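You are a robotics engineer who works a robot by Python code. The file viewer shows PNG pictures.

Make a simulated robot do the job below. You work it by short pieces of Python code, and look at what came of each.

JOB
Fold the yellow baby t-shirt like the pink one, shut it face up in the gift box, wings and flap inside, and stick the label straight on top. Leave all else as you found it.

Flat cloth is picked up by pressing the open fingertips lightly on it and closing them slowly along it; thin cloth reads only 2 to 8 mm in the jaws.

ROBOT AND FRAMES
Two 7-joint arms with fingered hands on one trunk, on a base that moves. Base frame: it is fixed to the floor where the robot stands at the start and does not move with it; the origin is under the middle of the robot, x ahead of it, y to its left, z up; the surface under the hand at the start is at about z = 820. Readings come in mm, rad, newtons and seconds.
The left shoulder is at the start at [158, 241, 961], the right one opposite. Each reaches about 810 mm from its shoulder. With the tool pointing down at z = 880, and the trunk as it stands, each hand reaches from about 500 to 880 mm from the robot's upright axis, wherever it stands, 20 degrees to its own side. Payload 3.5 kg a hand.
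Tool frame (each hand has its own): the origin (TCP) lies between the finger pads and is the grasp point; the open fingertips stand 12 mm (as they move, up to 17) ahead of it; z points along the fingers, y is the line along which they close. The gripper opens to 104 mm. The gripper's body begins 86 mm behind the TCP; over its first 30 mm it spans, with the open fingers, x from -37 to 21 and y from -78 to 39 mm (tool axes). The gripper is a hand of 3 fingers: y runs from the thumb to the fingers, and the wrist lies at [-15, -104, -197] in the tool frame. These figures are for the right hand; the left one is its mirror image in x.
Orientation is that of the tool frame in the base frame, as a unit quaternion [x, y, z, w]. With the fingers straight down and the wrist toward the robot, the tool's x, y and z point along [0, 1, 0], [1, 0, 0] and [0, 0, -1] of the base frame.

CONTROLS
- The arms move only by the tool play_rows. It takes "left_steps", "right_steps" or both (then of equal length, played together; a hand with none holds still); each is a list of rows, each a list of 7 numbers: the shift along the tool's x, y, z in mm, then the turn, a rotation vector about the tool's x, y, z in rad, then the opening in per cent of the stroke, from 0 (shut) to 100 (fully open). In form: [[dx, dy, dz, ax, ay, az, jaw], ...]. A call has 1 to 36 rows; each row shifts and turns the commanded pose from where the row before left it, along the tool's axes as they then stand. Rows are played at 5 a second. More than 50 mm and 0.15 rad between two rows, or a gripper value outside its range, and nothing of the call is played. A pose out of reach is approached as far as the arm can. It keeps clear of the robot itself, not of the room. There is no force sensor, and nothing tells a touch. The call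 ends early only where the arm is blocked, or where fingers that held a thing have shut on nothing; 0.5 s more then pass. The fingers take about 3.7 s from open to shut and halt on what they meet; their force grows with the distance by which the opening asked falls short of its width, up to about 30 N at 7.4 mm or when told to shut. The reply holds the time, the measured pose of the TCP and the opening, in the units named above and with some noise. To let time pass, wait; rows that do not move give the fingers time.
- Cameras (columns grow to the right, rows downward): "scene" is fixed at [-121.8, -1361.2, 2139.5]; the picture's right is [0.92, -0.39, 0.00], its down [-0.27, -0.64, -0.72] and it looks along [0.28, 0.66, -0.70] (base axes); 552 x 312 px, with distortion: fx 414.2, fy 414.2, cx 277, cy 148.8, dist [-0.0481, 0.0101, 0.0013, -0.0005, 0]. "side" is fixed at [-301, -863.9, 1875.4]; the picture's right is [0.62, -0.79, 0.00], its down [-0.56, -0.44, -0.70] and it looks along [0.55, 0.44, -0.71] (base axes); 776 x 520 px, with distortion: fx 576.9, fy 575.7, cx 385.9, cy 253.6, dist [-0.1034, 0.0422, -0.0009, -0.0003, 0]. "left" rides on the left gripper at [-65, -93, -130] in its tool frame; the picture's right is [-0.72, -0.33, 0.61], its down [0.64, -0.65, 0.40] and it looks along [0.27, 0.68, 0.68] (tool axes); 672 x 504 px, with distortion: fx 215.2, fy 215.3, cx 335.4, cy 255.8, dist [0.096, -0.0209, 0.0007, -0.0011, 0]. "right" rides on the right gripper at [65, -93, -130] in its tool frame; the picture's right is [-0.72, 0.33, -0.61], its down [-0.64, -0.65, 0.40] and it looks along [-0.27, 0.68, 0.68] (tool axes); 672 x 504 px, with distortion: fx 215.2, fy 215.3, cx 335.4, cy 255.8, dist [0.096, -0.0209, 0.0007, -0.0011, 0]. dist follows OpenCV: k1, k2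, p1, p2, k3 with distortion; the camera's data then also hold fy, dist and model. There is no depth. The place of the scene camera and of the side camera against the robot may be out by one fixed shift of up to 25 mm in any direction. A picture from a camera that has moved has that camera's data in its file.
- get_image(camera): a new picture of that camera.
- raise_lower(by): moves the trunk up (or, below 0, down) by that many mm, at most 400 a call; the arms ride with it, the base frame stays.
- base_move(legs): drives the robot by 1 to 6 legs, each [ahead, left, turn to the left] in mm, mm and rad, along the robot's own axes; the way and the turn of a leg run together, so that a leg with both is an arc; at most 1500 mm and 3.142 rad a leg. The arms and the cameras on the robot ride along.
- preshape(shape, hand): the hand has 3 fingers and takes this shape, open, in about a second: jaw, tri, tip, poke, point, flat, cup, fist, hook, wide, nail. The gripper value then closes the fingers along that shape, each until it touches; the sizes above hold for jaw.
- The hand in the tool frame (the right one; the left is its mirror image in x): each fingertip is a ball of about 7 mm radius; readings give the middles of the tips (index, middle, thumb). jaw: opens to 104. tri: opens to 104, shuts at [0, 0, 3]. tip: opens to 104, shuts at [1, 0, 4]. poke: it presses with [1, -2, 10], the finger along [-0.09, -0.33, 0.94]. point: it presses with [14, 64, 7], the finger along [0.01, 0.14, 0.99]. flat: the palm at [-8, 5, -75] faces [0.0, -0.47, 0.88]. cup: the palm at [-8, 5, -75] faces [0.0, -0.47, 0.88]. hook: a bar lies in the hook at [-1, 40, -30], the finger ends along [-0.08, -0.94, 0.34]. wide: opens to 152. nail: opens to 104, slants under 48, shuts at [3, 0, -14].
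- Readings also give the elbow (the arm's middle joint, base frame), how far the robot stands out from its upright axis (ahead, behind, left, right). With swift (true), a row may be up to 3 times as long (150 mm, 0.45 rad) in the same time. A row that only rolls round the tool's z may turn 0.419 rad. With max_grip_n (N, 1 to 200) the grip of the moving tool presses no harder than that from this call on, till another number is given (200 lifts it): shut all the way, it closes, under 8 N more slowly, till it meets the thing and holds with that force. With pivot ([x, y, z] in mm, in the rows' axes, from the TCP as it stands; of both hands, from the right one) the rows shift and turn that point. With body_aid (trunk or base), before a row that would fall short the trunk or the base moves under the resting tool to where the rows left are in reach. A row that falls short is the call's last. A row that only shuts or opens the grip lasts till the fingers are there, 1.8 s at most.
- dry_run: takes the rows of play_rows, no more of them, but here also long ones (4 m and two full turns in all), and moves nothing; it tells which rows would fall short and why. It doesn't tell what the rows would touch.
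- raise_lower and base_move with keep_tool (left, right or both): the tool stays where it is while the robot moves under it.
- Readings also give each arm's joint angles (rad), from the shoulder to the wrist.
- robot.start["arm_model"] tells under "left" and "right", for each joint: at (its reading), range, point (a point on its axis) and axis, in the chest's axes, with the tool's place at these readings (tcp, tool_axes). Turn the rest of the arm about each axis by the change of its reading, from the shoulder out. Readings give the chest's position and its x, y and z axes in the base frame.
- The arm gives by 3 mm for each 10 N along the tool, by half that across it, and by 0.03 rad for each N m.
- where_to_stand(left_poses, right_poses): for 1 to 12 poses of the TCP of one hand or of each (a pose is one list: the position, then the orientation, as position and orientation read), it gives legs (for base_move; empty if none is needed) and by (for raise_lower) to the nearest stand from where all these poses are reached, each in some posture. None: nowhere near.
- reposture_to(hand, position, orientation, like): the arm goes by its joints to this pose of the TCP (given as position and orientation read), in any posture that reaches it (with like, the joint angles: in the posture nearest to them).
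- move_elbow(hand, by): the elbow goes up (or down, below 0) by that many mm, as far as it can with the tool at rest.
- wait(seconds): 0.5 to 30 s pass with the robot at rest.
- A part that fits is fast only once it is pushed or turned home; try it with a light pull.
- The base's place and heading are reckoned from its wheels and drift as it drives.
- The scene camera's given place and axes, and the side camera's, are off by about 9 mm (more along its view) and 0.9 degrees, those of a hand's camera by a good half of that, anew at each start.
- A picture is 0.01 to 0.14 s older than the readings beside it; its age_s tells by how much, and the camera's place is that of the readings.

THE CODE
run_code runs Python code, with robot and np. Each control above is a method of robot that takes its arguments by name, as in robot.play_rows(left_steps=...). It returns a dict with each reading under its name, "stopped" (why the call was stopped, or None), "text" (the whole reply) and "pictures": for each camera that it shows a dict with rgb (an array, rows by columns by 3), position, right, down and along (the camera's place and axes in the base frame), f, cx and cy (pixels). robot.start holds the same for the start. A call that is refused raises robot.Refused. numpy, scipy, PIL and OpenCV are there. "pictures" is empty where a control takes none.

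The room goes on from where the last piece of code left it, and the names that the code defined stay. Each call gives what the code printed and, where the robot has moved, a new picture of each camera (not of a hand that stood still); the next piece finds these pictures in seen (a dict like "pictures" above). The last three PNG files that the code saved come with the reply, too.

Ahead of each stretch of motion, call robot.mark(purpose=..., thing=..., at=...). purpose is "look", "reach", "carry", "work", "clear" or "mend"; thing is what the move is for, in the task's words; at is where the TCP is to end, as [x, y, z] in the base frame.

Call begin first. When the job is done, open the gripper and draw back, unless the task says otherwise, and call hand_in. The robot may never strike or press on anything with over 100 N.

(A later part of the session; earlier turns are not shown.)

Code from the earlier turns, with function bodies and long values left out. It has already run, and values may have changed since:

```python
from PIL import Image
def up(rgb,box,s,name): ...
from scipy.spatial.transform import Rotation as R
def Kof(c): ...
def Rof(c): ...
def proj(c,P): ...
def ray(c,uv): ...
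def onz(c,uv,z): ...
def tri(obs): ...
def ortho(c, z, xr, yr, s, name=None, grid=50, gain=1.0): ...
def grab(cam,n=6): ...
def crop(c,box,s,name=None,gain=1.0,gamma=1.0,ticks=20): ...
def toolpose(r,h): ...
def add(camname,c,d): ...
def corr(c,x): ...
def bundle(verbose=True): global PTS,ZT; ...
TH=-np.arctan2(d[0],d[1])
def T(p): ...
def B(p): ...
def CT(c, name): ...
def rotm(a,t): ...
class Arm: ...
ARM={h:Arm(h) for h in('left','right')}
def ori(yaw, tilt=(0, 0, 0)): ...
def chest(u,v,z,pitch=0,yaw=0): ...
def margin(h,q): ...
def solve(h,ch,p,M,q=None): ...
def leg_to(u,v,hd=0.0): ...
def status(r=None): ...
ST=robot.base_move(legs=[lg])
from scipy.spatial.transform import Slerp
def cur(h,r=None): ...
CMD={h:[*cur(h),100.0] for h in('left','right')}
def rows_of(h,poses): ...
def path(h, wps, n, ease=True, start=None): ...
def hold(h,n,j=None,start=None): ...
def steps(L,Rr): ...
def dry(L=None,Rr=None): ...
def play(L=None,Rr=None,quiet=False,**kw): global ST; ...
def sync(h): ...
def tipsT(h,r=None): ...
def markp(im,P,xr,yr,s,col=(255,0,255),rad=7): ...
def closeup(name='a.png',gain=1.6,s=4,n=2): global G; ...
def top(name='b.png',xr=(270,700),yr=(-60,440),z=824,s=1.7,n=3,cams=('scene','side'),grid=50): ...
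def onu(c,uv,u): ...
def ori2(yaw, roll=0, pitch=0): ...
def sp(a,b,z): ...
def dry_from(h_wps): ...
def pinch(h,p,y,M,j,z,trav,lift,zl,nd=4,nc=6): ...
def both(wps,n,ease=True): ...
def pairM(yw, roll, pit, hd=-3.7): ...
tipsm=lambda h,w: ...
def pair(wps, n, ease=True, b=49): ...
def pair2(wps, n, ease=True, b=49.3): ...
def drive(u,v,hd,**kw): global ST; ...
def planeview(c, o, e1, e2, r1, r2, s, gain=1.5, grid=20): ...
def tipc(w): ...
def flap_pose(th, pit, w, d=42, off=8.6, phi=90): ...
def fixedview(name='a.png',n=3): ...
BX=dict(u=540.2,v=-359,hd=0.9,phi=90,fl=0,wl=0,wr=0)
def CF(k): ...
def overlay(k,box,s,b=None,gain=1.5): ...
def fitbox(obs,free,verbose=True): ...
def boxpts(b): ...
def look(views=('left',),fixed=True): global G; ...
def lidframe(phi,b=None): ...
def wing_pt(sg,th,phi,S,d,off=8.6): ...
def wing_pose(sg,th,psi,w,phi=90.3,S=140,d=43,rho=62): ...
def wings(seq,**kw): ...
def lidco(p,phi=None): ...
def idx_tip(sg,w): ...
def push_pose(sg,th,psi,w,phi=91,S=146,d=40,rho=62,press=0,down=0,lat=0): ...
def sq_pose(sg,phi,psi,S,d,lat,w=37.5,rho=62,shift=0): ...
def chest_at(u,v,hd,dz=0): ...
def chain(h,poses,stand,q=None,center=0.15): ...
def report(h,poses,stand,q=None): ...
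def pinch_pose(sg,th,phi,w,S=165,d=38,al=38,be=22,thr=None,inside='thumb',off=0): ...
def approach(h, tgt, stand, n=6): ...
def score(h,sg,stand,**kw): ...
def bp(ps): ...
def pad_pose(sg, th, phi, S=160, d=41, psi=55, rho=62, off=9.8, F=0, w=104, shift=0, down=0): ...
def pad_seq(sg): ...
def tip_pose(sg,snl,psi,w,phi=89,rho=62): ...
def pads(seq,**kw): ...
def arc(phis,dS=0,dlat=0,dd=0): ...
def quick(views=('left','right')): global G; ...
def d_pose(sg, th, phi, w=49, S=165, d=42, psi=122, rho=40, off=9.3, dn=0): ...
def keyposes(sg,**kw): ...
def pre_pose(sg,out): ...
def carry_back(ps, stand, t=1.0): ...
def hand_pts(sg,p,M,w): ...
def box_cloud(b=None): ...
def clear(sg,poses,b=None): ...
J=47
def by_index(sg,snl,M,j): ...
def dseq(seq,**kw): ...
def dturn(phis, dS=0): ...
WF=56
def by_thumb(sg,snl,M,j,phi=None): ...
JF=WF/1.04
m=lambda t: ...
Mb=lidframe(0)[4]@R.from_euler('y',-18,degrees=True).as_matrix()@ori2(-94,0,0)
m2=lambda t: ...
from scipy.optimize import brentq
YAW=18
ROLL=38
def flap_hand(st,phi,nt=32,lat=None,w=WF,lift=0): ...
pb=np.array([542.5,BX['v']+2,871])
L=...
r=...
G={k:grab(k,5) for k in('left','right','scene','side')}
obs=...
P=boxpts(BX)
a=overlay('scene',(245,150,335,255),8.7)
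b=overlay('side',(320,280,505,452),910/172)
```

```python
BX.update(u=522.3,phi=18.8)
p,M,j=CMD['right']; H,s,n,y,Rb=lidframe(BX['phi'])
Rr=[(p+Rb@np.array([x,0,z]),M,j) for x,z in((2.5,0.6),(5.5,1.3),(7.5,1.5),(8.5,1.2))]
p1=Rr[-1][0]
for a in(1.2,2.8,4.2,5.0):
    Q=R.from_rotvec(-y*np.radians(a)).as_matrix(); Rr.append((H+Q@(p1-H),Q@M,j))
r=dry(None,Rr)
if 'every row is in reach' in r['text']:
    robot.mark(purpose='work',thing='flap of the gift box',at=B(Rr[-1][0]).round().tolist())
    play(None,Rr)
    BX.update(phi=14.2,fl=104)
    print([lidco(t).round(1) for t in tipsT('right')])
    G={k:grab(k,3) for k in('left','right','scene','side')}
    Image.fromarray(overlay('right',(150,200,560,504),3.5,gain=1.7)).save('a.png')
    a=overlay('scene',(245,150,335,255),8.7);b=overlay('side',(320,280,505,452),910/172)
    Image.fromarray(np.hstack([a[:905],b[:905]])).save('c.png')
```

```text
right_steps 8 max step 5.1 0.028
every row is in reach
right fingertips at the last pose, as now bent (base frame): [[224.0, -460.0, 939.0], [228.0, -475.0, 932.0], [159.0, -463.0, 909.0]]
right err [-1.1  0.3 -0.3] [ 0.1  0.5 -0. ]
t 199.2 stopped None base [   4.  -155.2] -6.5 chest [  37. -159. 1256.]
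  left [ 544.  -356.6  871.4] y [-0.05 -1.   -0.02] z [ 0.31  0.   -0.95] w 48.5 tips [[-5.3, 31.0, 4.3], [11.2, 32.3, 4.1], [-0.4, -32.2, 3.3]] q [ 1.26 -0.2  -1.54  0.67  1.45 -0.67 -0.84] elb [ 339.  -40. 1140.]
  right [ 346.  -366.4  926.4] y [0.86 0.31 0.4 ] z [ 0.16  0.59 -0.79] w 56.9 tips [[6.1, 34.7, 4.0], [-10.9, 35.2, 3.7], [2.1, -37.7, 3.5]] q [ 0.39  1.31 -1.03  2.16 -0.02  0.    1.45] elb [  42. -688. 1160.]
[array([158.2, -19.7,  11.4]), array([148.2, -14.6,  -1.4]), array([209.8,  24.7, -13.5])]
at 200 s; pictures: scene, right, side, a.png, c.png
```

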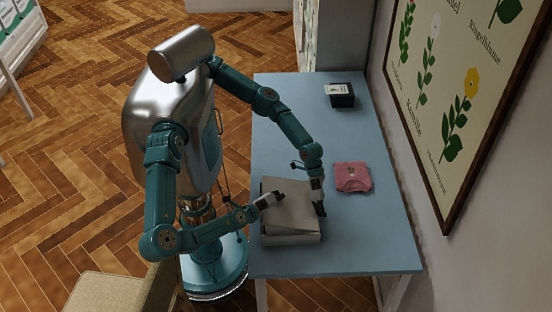

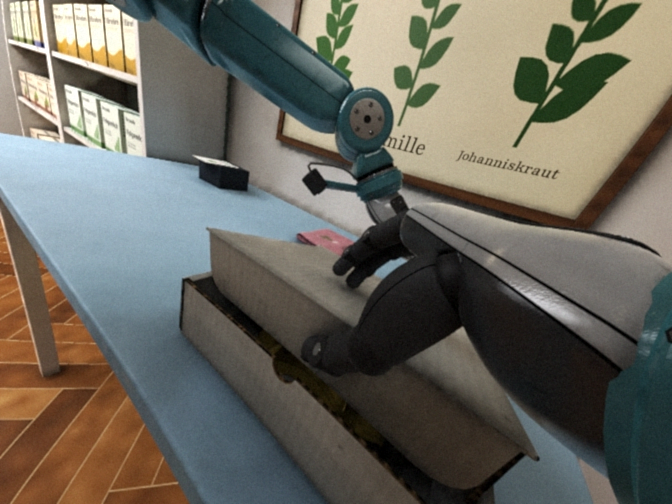

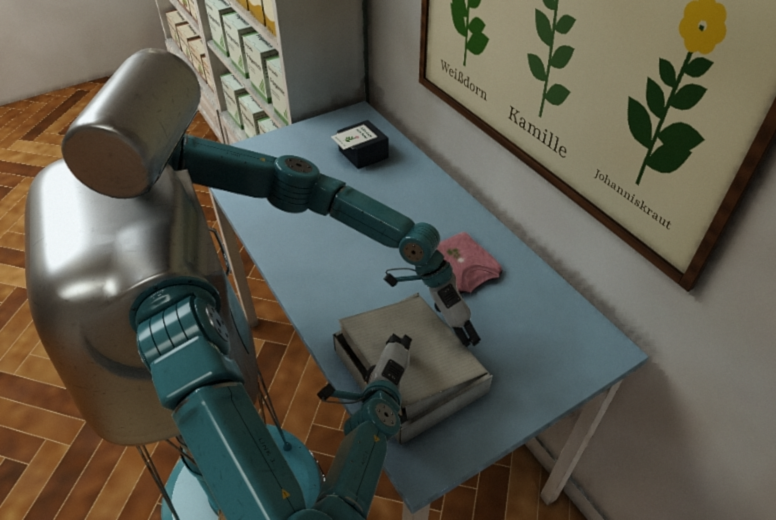

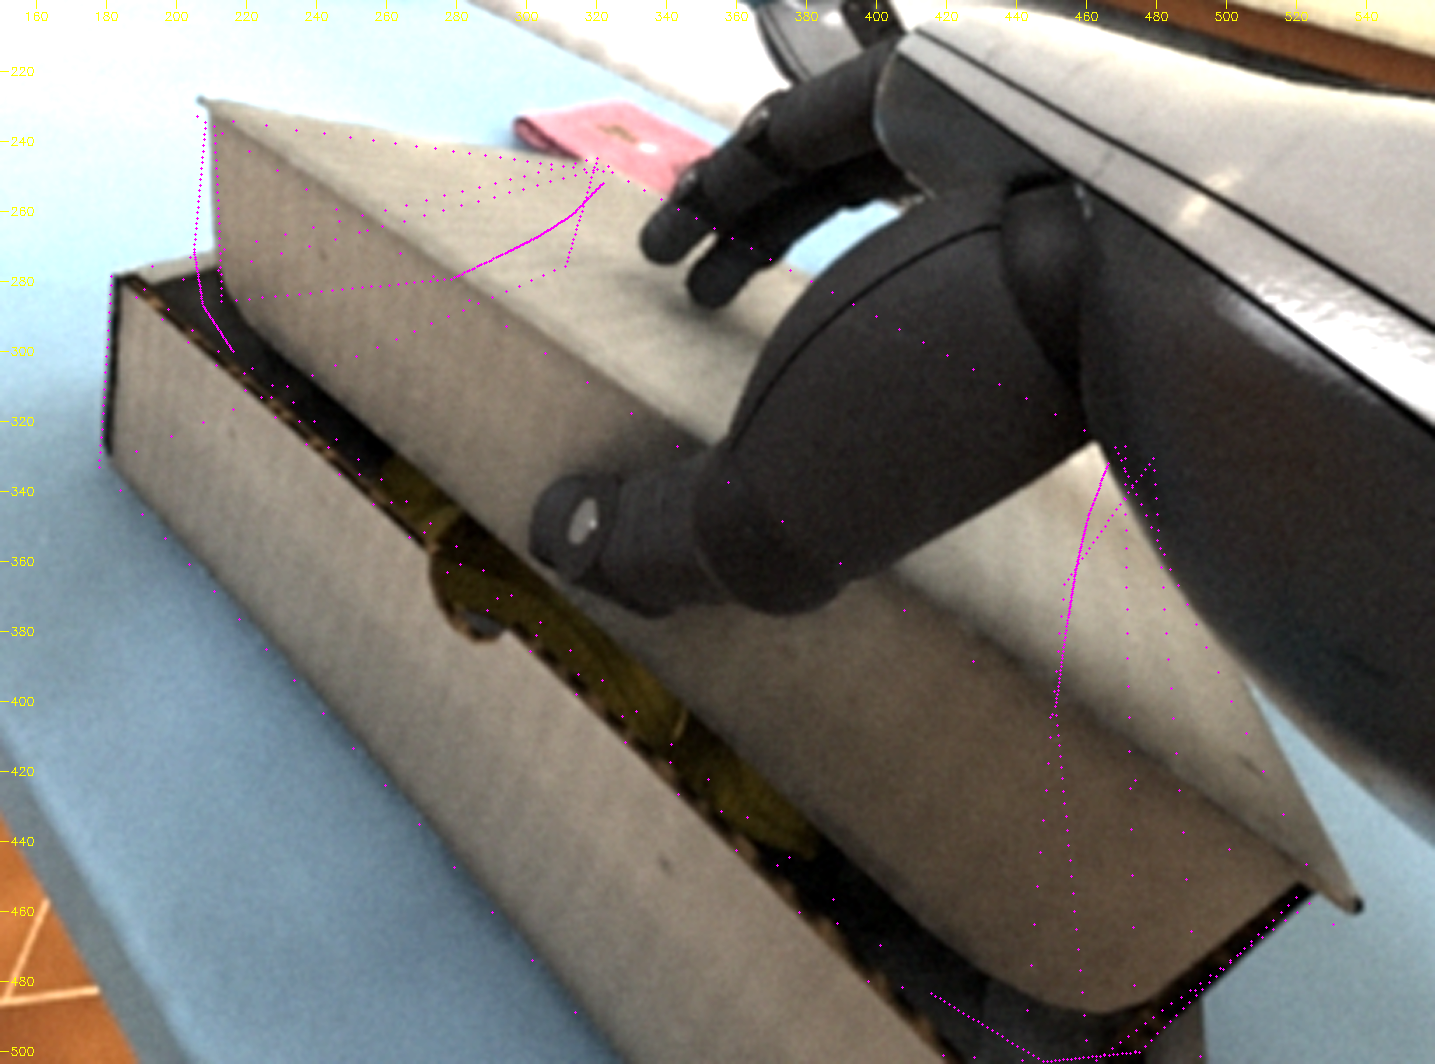

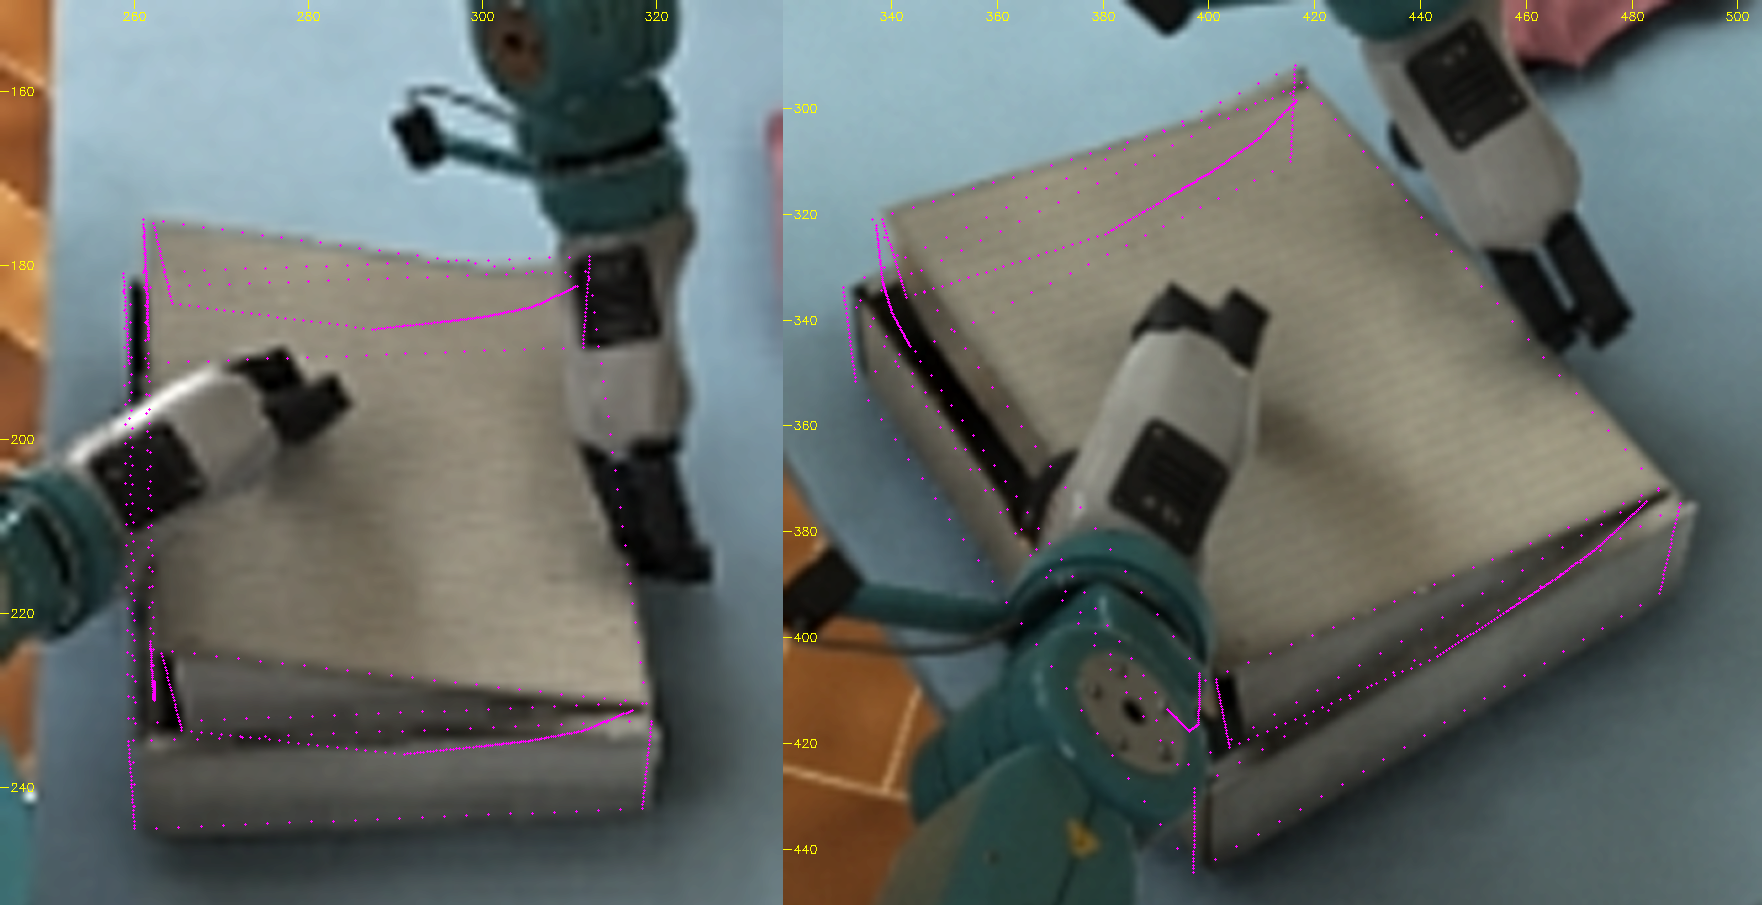

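```python
BX.update(u=524.5,phi=14.4,fl=117)
mid=lambda w: np.array([-11,w/2+7.5,4.1])
q0=lidco(CMD['right'][0]+CMD['right'][1]@mid(WF)); print('middle finger',q0.round(1))
def shut_hand(phi,w,nt,nf=-8.5,Sf=None):
    H,s,n,y,Rb=lidframe(phi); th=np.array([0,-(w/2+7.5),3])
    Mf=lambda p: R.from_rotvec(-y*np.radians(p-phi)).as_matrix()@Rb@ori2(YAW,ROLL,0)
    p=brentq(lambda p:nt+(Mf(p)@(mid(w)-th))@n-nf,-10,80); M=Mf(p)
    return H+(Sf or q0[0])*s+nf*n+q0[2]*y-M@mid(w),M,w/1.04
seq=[(13.6,56,24,-12,q0[0]+1),(12.4,56,24,-9.5,q0[0]+2),(11.3,60.5,23.5,-8.5,q0[0]+2.5),(10.3,65,23,-8.5,q0[0]+2.5),(9.3,69.5,22,-8.5,q0[0]+2.5),(8.2,74,21,-8.5,q0[0]+2.5),(6.8,78.5,20,-8.5,q0[0]+2.5)]
seq+=[(ph,78.5,20,-8.5,q0[0]+2.5) for ph in(5,3.2,1.6,0.4,-0.3,-0.6)]
Rr=[shut_hand(*a) for a in seq]
for a,(p,M,j) in zip(seq,Rr):
    t=lidco(p+M@np.array([0,-(j*1.04/2+7.5),3]),0); print(a[0],'thumb u,h',round(-t[0],1),round(-t[1],1),'to rim',round(np.hypot(max(t[0]-215.5,0),max(-t[1]-3,0)),1))
r=dry(None,Rr)
if 'every row is in reach' in r['text']:
    robot.mark(purpose='work',thing='lid of the gift box',at=B(Rr[-1][0]).round().tolist())
    play(None,Rr)
    BX.update(phi=0,fl=90)
    print([lidco(t).round(1) for t in tipsT('right')])
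    G={k:grab(k,3) for k in('left','right','scene','side')}
    Image.fromarray(crop(G['right'],(130,180,560,504),3.4,gain=1.6)).save('a.png')
    a=crop(G['scene'],(245,150,335,255),8.7,gain=1.5);b=crop(G['side'],(320,280,505,452),910/172,gain=1.6)
    Image.fromarray(np.hstack([a[:905],b[:905]])).save('c.png')
```

```text
middle finger [149.1 -14.3  -1.4]
13.6 thumb u,h -210.3 -26.9 to rim 0.0
12.4 thumb u,h -212.1 -31.4 to rim 0.0
11.3 thumb u,h -217.5 -35.3 to rim 2.0
10.3 thumb u,h -221.8 -39.0 to rim 6.3
9.3 thumb u,h -226.2 -42.3 to rim 10.7
8.2 thumb u,h -230.3 -46.1 to rim 14.8
6.8 thumb u,h -234.1 -51.4 to rim 18.6
5 thumb u,h -232.3 -58.7 to rim 16.8
3.2 thumb u,h -230.4 -66.0 to rim 14.9
1.6 thumb u,h -228.5 -72.4 to rim 13.0
0.4 thumb u,h -226.9 -77.2 to rim 11.4
-0.3 thumb u,h -225.9 -79.9 to rim 10.4
-0.6 thumb u,h -225.5 -81.1 to rim 10.0
right_steps 13 max step 6.2 0.04
every row is in reach
right fingertips at the last pose, as now bent (base frame): [[206.0, -456.0, 893.0], [209.0, -471.0, 885.0], [141.0, -461.0, 864.0]]
right err [ 1.4 -0.   1.6] [ 0.1 -0.2  0. ]
t 202.9 stopped None base [   4.  -155.2] -6.5 chest [  37. -159. 1256.]
  left [ 542.6 -356.3  870.9] y [-0.06 -1.   -0.02] z [ 0.31  0.   -0.95] w 48.7 tips [[-5.2, 32.6, 3.5], [11.2, 32.3, 4.1], [-0.4, -32.2, 3.3]] q [ 1.25 -0.2  -1.54  0.68  1.45 -0.67 -0.84] elb [ 339.  -39. 1140.]
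  right [ 327.8 -370.9  881.2] y [0.87 0.32 0.38] z [ 0.13  0.59 -0.8 ] w 79.7 tips [[6.2, 46.4, 3.9], [-11.0, 47.0, 3.9], [-0.1, -47.0, 3.1]] q [ 0.21  1.24 -0.94  2.06 -0.02  0.08  1.34] elb [  31. -680. 1136.]
[array([158.8, -16.8,  11.2]), array([150.2,  -9. ,  -1.4]), array([237.3,  21.3, -22.8])]
at 203 s; pictures: scene, right, side, a.png, c.png
```

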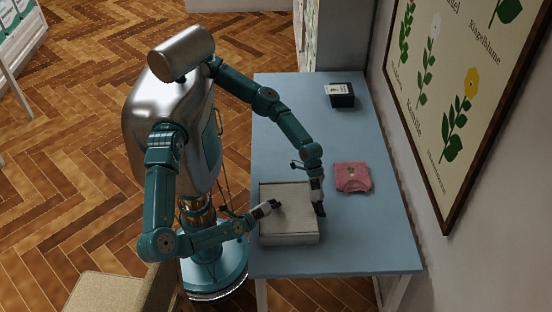

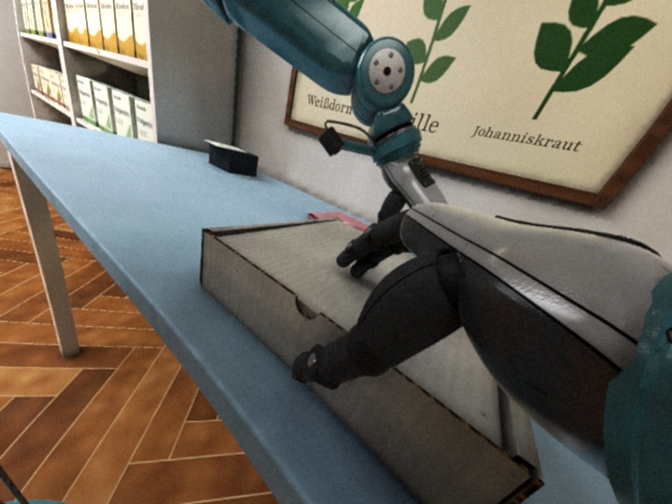

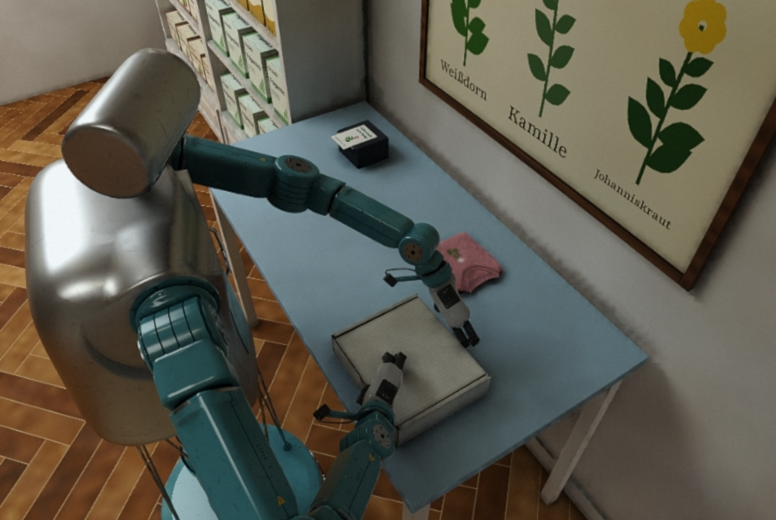

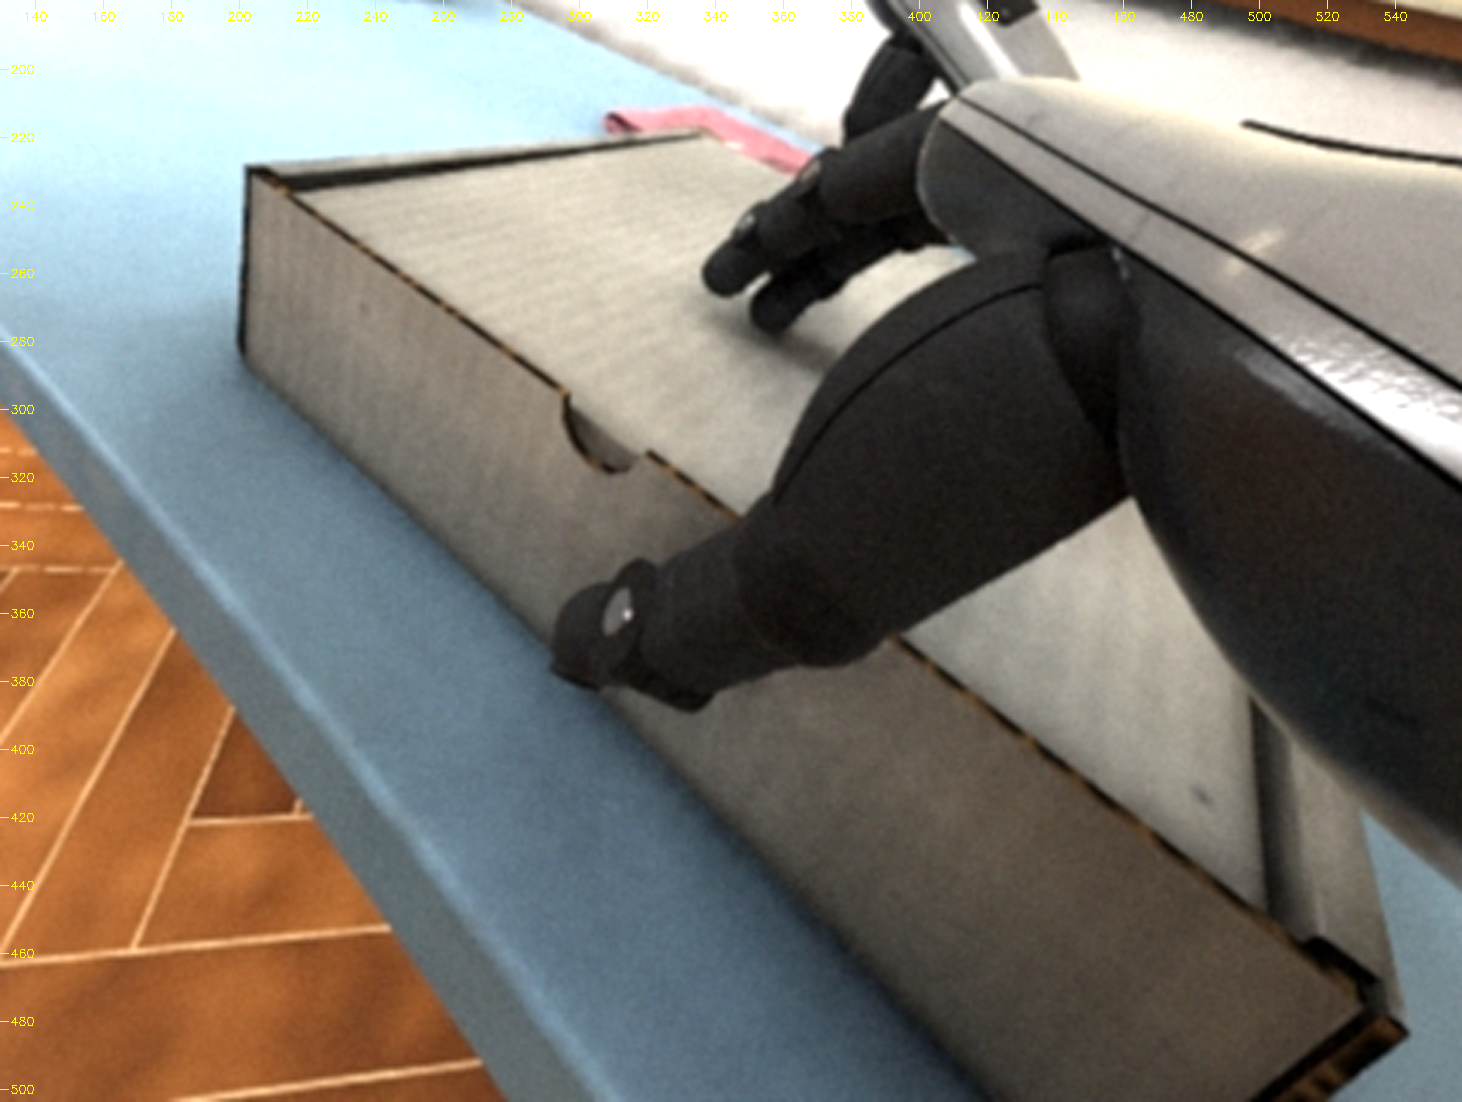

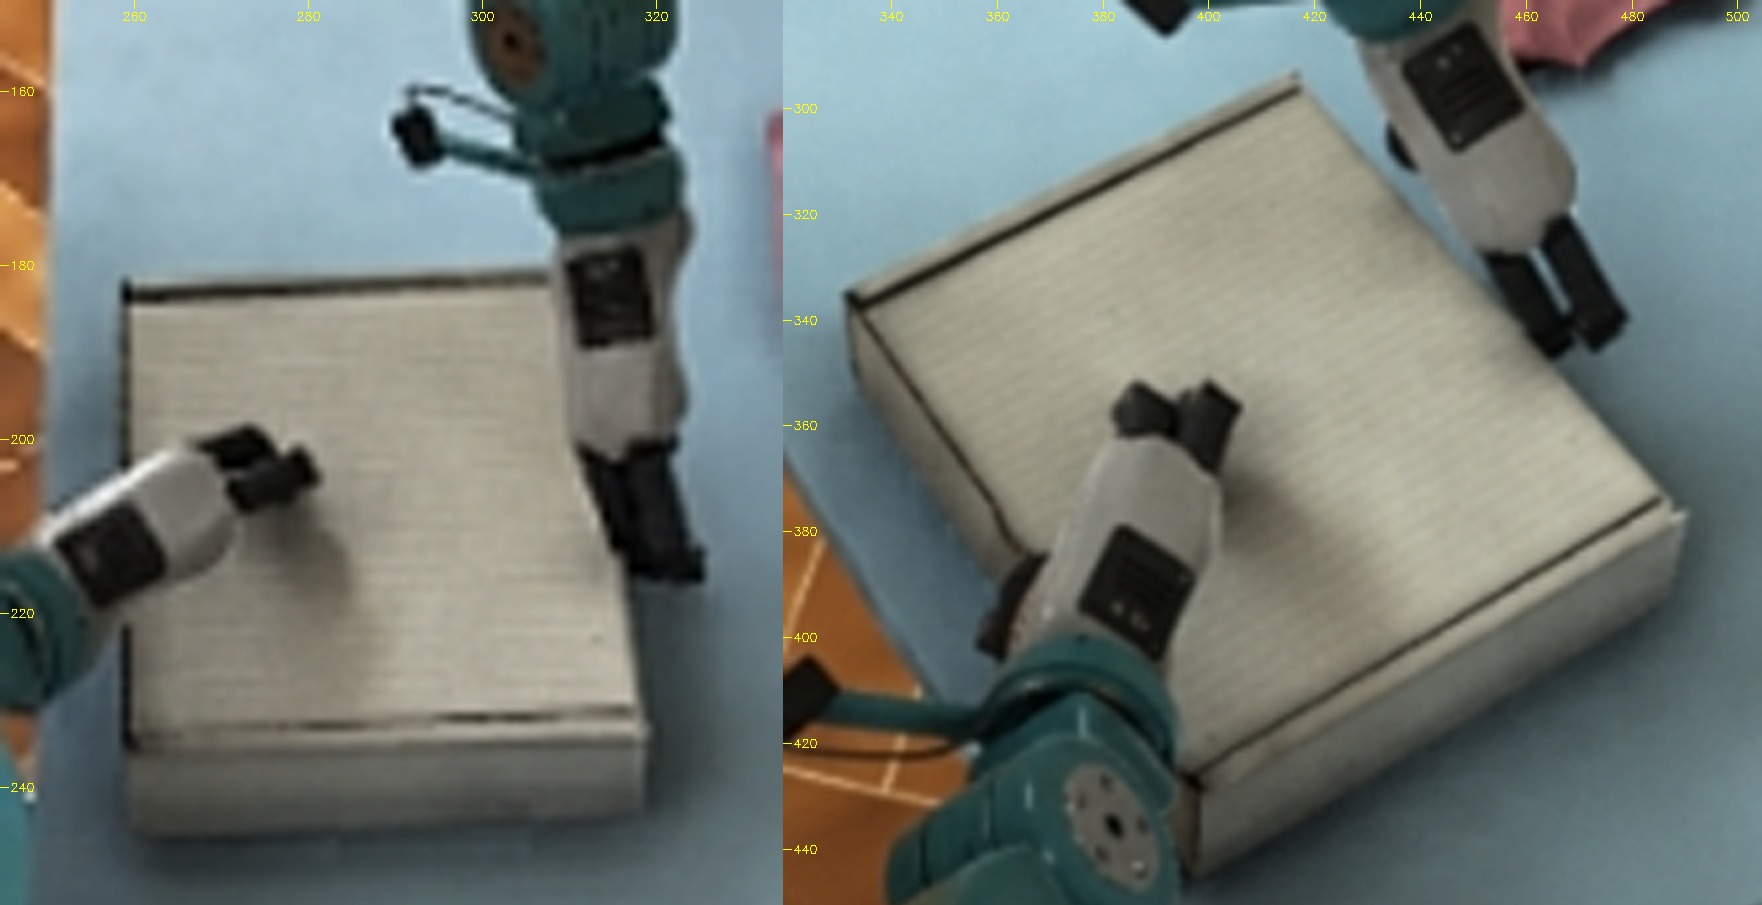

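```python
BX.update(phi=0.001,fl=90,u=521.5)
Mh=R.from_euler('y',-15,degrees=True).as_matrix()@ori2(90,0,0); print(Mh.round(2))
for pit,yaw in((55,0),(50,0),(60,0),(55,12)):
    print(pit,yaw); dry_from({'left':[(np.array([550,-350,925.]),Mb,47),(np.array([520,345,975.]),ori2(5,0,35),35),(np.array([590,367,897.]),ori2(yaw,0,pit),25),(np.array([648,367,895.]),ori2(yaw,0,pit),25)]})
q0=np.array([1.0,0.5,-0.5,1.0,0,0.5,0])
def place_score(st,pit=52,yaw=0):
    ps=[(np.array(p,float),ori2(yaw,0,pit)) for p in([600,367,900],[540,200,980],[450,-100,990],[400,-280,970],[372,-358,935],[372,-358,905],[320,-358,915])]
    o=chain('left',[(np.array([520,345,975.]),ori2(5,0,35))]*2+ps,st,center=0.3)[-3:]; rg=ARM['left'].rng
    o2=chain('right',approach('right',(np.array([450,-358,892.]),Mh),st)+[(np.array([u,-358,892.]),Mh) for u in(465,420,370)],st,center=0.3)[-3:]
    f=lambda o:(round(float(min(np.minimum(q-rg[:,0],rg[:,1]-q).min() for q,e,P in o)),2),round(float(max(e for q,e,P in o))),round(min(min(np.hypot(*(P[3][:2]-st[:2])),np.hypot(*(P[5][:2]-st[:2]))) for q,e,P in o)))
    return f(o),f(o2),o[1][0].round(2)
for st in[(-60,-150,-20,-100),(-110,-140,-10,-100),(-110,-140,-25,-100),(-110,-140,-25,-200),(-150,-135,-25,-150),(-150,-135,-35,-200)]:
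    print(st,place_score(st))
```

```text
[[-0.97  0.    0.26]
 [ 0.    1.    0.  ]
 [-0.26  0.   -0.97]]
55 0
left hand would fall short: row 3, 4 (row 3: joint 7 at its end (1 is at the shoulder); short by 26.0 mm and 0.087 rad; another posture of the arm reaches the last pose; with body_aid the robot looks for a place from which the rows are in reach)
left fingertips at the last pose, as now bent (base frame): [[755.0, 100.0, 918.0], [760.0, 115.0, 918.0], [721.0, 118.0, 866.0]]
50 0
left hand would fall short: row 3, 4 (row 3: joint 7 at its end (1 is at the shoulder); short by 25.0 mm and 0.07 rad; another posture of the arm reaches the last pose; with body_aid the robot looks for a place from which the rows are in reach)
left fingertips at the last pose, as now bent (base frame): [[756.0, 99.0, 916.0], [762.0, 114.0, 916.0], [719.0, 119.0, 868.0]]
60 0
left hand would fall short: row 3, 4 (row 3: joint 7 at its end (1 is at the shoulder); short by 35.0 mm and 0.14 rad; another posture of the arm reaches the last pose; with body_aid the robot looks for a place from which the rows are in reach)
left fingertips at the last pose, as now bent (base frame): [[753.0, 101.0, 920.0], [758.0, 116.0, 920.0], [724.0, 117.0, 865.0]]
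55 12
every row is in reach
left fingertips at the last pose, as now bent (base frame): [[757.0, 104.0, 918.0], [759.0, 120.0, 918.0], [720.0, 115.0, 866.0]]
(-60, -150, -20, -100) ((0.1, 0, 172), (0.69, 0, 457), array([ 0.41, -0.25, -1.11,  1.53, -1.36, -1.53,  1.26]))
(-110, -140, -10, -100) ((0.03, 0, 202), (0.84, 0, 479), array([ 0.67, -0.35, -1.26,  1.23, -1.09, -1.49,  1.42]))
(-110, -140, -25, -100) ((0.16, 0, 210), (0.32, 25, 395), array([ 0.5 , -0.18, -1.  ,  1.5 , -1.28, -1.51,  1.28]))
(-110, -140, -25, -200) ((0.09, 0, 224), (0.0, 412, 328), array([ 0.62, -0.23, -0.96,  1.69, -1.2 , -1.59,  0.99]))
(-150, -135, -25, -150) ((0.17, 0, 245), (0.0, 381, 332), array([ 0.65, -0.16, -0.95,  1.52, -1.14, -1.51,  1.18]))
(-150, -135, -35, -200) ((0.21, 0, 250), (0.0, 108, 334), array([ 0.58, -0.12, -0.74,  1.79, -1.22, -1.53,  0.93]))
at 203 s; pictures: scene, side
```

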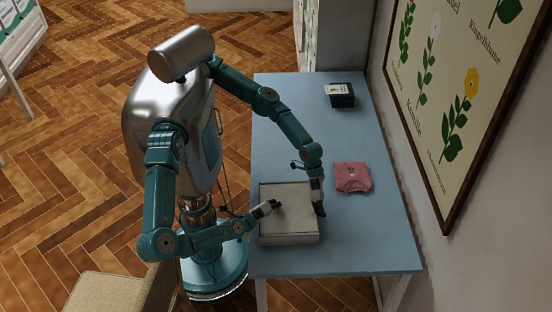

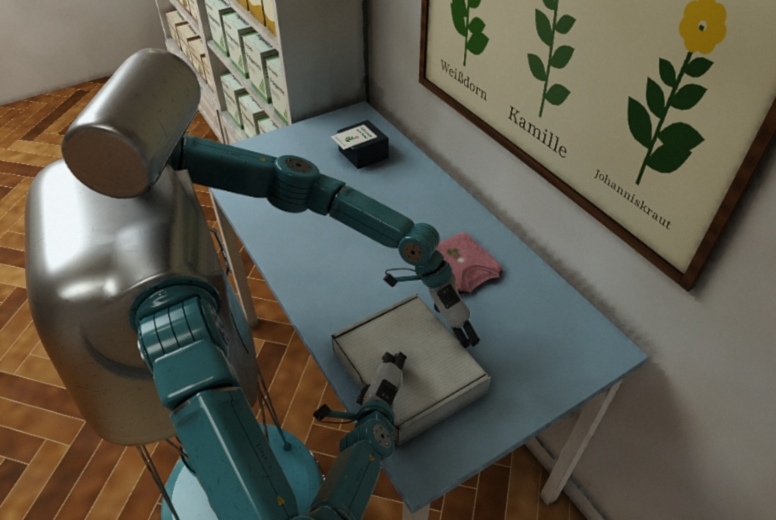

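```python
f=lambda h,o,st:(round(float(min(np.minimum(q-ARM[h].rng[:,0],ARM[h].rng[:,1]-q).min() for q,e,P in o)),2),round(float(max(e for q,e,P in o))),round(min(min(np.hypot(*(P[3][:2]-st[:2])),np.hypot(*(P[5][:2]-st[:2]))) for q,e,P in o)))
pk=[(np.array([530,362,975.]),ori2(0,0,35)),(np.array([600,367,897.]),ori2(0,0,54)),(np.array([648,367,895.]),ori2(0,0,54)),(np.array([620,367,950.]),ori2(0,0,54)),(np.array([560,367,980.]),ori2(0,0,54))]
for st in[(20,150,35,0),(20,230,30,0),(20,230,15,0),(20,300,15,0),(20,300,0,0),(20,360,0,0),(20,230,15,-100)]:
    o=chain('right',approach('right',pk[0],st)+pk,st,center=0.3)[-5:]; print(st,f('right',o,st),o[2][0].round(2),o[2][2][3].round(0))
pl_=[(np.array(p,float),ori2(0,0,52)) for p in([390,-358,975],[372,-358,935],[372,-358,905],[325,-358,915])]
pn=[(np.array([u,-358,892.]),Mb) for u in(465,420,370)]
for st in[(-40,-150,-10,0),(-80,-145,-12,0),(-80,-100,-12,0),(-40,-80,-15,0),(-80,-100,-22,0)]:
    o=chain('right',approach('right',pl_[0],st)+pl_,st,center=0.3)[-4:]; o2=chain('left',approach('left',pn[0],st)+pn,st,center=0.3)[-3:]
    print(st,f('right',o,st),o[2][0].round(2),o[2][2][3].round(0),f('left',o2,st))
```

```text
(20, 150, 35, 0) (0.31, 0, 261) [ 0.66  0.02 -0.85  0.95 -1.21 -1.29  1.79] [ 338.  100. 1010.]
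(20, 230, 30, 0) (0.38, 0, 255) [ 0.5   0.13 -0.77  1.23 -1.27 -1.19  1.7 ] [315. 102. 985.]
(20, 230, 15, 0) (0.28, 0, 270) [ 0.76 -0.12 -1.15  0.81 -1.13 -1.17  1.9 ] [ 306.  122. 1030.]
(20, 300, 15, 0) (0.43, 0, 271) [ 0.59  0.09 -0.97  1.17 -1.21 -1.09  1.76] [288. 119. 996.]
(20, 300, 0, 0) (0.18, 0, 284) [ 0.8  -0.22 -1.28  0.71 -1.16 -1.01  1.99] [ 268.  152. 1041.]
(20, 360, 0, 0) (0.39, 0, 298) [ 0.7  -0.01 -1.15  1.01 -1.2  -0.96  1.87] [ 256.  148. 1014.]
(20, 230, 15, -100) (0.23, 0, 277) [ 0.78 -0.02 -1.04  1.26 -0.99 -1.24  1.5 ] [321.  93. 930.]
(-40, -150, -10, 0) (0.3, 0, 266) [-0.15  0.46 -0.59  2.01 -1.35 -0.52  1.59] [ -92. -506.  979.] (0.38, 0, 378)
(-80, -145, -12, 0) (0.44, 0, 294) [-0.05  0.33 -0.53  1.89 -1.23 -0.38  1.44] [-109. -471.  963.] (0.34, 0, 378)
(-80, -100, -12, 0) (0.44, 0, 308) [-0.12  0.25 -0.28  1.89 -0.97 -0.14  1.14] [-125. -405.  961.] (0.09, 0, 335)
(-40, -80, -15, 0) (0.37, 0, 317) [-0.21  0.28 -0.24  1.95 -0.83 -0.07  1.02] [-126. -385.  967.] (0.24, 0, 358)
(-80, -100, -22, 0) (0.58, 0, 308) [ 0.07  0.24 -0.49  1.76 -0.88 -0.15  1.08] [-125. -404.  957.] (0.47, 0, 400)
at 203 s; pictures: none, as the robot has not moved
```

```python
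print('shelf edge',tri([(CF('scene'),(317,55)),(CF('side'),(286,118))]) if True else '')
PICK=(15,280,18); PLACE=(-70,-110,-18)
def rel(ps,stand):   # pose that rides along to `stand` and ends as ps
    return carry_back(ps,stand)
pr,Mr=rel((np.array([525,362,975.]),ori2(0,0,35)),PICK)
x,y_,h_=ST['robot x, y, heading']; b0=T([x,y_,0]); Rz=R.from_euler('z',h_-TH).as_matrix()
pl=b0+Rz@np.array([420,190,1005.]); Ml=Rz@R.from_euler('z',18,degrees=True).as_matrix()@Mb
p0,M0,j0=CMD['right']; sl=Slerp([0,1],R.from_matrix(np.array([M0,Mr])))
Rr=path('right',[(p0+[-1,0,22],M0,j0-4,.15),(p0+[35,12,70],m(.25),58,.42),(pr,Mr,29,1)],16)
p0,M0,j0=CMD['left']
L=path('left',[(p0+[3,4,32],M0,j0,.16),(p0+[-15,70,92],M0,42,.42),(pl,Ml,38,1)],16)
print(clear(-1,Rr),clear(1,L))
r=dry(L,Rr)
if 'every row is in reach' in r['text']:
    robot.mark(purpose='clear',thing='gift box',at=B(pr).round().tolist())
    play(L,Rr)
    G={k:grab(k,4) for k in('left','right','scene','side')}
    a=crop(G['scene'],(245,150,335,255),8.7,gain=1.5);b=crop(G['side'],(320,280,505,452),910/172,gain=1.6)
    Image.fromarray(np.hstack([a[:905],b[:905]])).save('c.png')
```

```text
shelf edge (array([632.1, 764. , 808.5]), array([36.5, 36.5]))
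[12. 18. 20. 18. 23. 38. 51. 57. 62. 66. 70. 73. 75. 77. 78. 78.] [ 10.  14.  18.  27.  42.  59.  72.  81.  91.  97. 110. 130. 154. 179.
 202. 221.]
left_steps 16 max step 36.4 0.027
right_steps 16 max step 19.9 0.116
every row is in reach
left fingertips at the last pose, as now bent (base frame): [[398.0, -201.0, 999.0], [413.0, -204.0, 1003.0], [417.0, -139.0, 1002.0]]
right fingertips at the last pose, as now bent (base frame): [[398.0, -477.0, 998.0], [386.0, -489.0, 999.0], [340.0, -426.0, 946.0]]
left err [ 0.1  0.2 -0.1] [-0.2 -0.1 -0.2]
right err [0.6 0.1 0. ] [0.1 0.1 0.1]
t 206.5 stopped None base [   4.  -155.2] -6.5 chest [  38. -160. 1256.]
  left [ 442.9  -13.7 1004.9] y [ 0.14 -0.99 -0.02] z [ 0.3   0.06 -0.95] w 40.1 tips [[-6.3, 26.8, 4.0], [10.9, 26.7, 3.8], [-0.2, -27.6, 3.2]] q [ 1.51  1.17 -1.6   2.25  1.27 -0.79 -0.28] elb [ 254.  327. 1231.]
  right [ 502.7 -291.9  975. ] y [ 0.75 -0.34  0.57] z [ 0.52 -0.24 -0.82] w 29.8 tips [[5.7, 21.1, 4.6], [-11.4, 21.6, 3.6], [0.3, -20.0, 1.4]] q [ 0.5   0.15 -0.96  1.92 -0.76 -1.57  1.11] elb [ 162. -437.  983.]
at 207 s; pictures: scene, right, left, side, c.png
```

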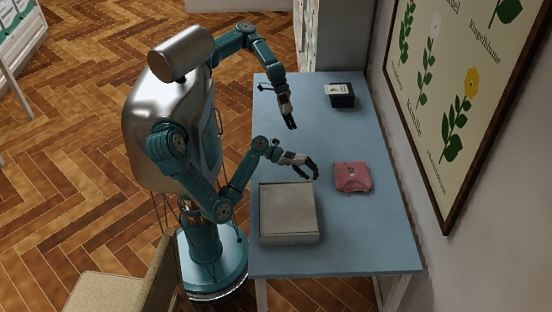

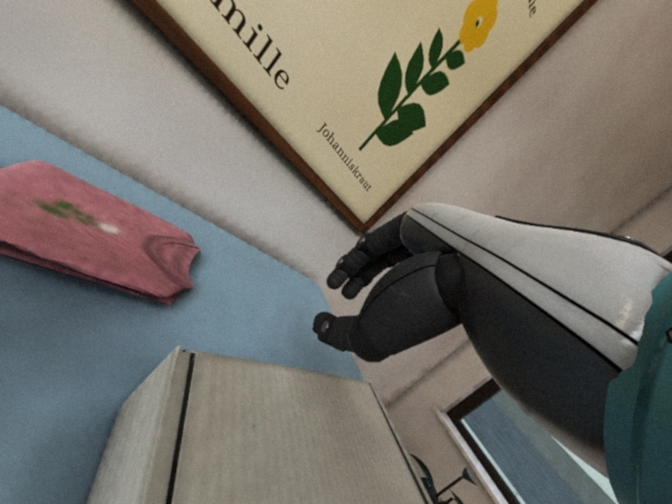

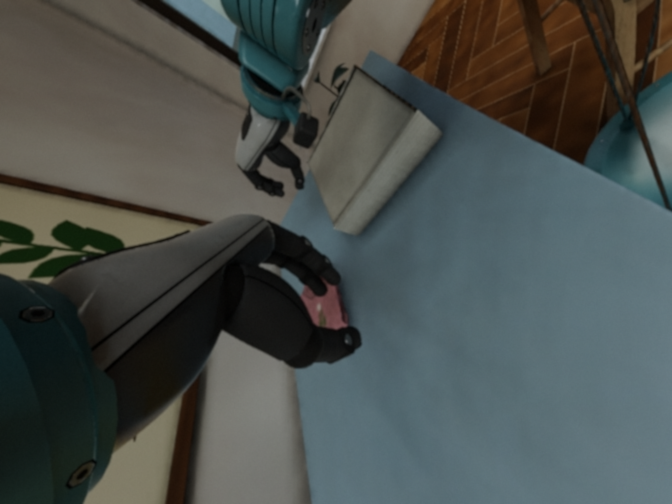

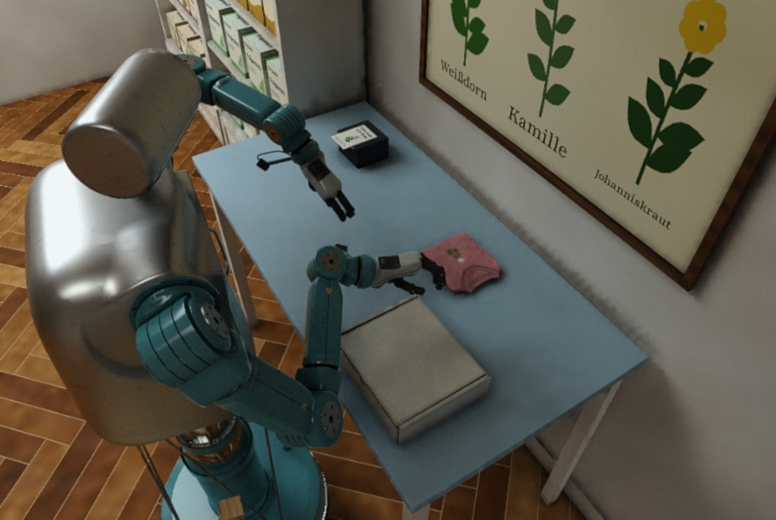

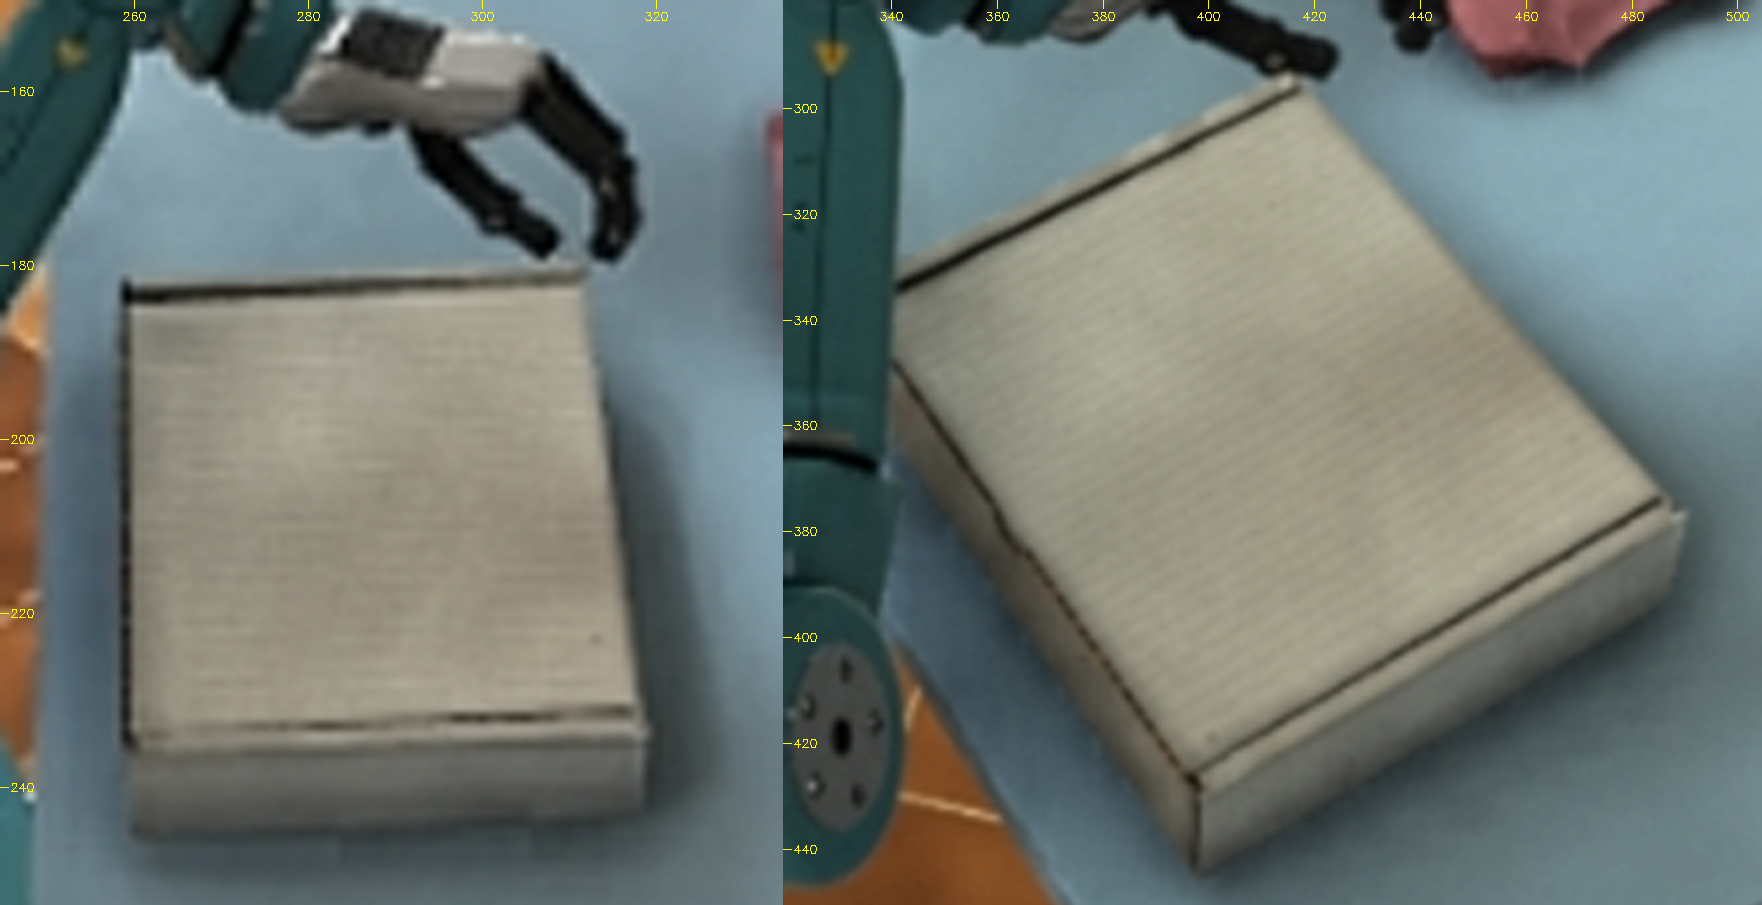

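```python
robot.mark(purpose='reach',thing='label',at=B(np.array([525,362,975.])).round().tolist())
drive(*PICK)
for h in('left','right'): sync(h)
G={k:grab(k,5) for k in('left','right','scene','side')}
crop(G['right'],(130,180,450,430),4.5,'a.png',1.2)
a=crop(G['scene'],(305,65,370,120),13,gain=1.3,ticks=10);b=crop(G['side'],(315,105,400,177),10,gain=1.3,ticks=10)
Image.fromarray(np.hstack([a[:715],b[:715]])).save('c.png')
```

```text
left cmd-meas [0.  1.5 0.2]
right cmd-meas [ 0.1  2.3 -0.2]
t 209.5 stopped None base [ 13.8 261.7] 18.4 chest [  45.  271. 1256.]
  left [ 352.4  572.9 1004.8] y [ 0.54 -0.84 -0.02] z [ 0.25  0.18 -0.95] w 40.1 tips [[-6.3, 26.8, 4.0], [10.9, 26.7, 3.8], [-0.2, -27.6, 3.2]] q [ 1.51  1.17 -1.6   2.25  1.27 -0.79 -0.28] elb [  39.  803. 1231.]
  right [523.1 344.8 975.2] y [0.82 0.01 0.57] z [ 0.57  0.   -0.82] w 30.5 tips [[6.3, 21.9, 3.8], [-11.4, 21.6, 3.6], [-0.1, -21.3, 3.1]] q [ 0.5   0.15 -0.96  1.92 -0.76 -1.57  1.11] elb [274.  70. 983.]
at 209 s; pictures: scene, right, left, side, a.png, c.png
```

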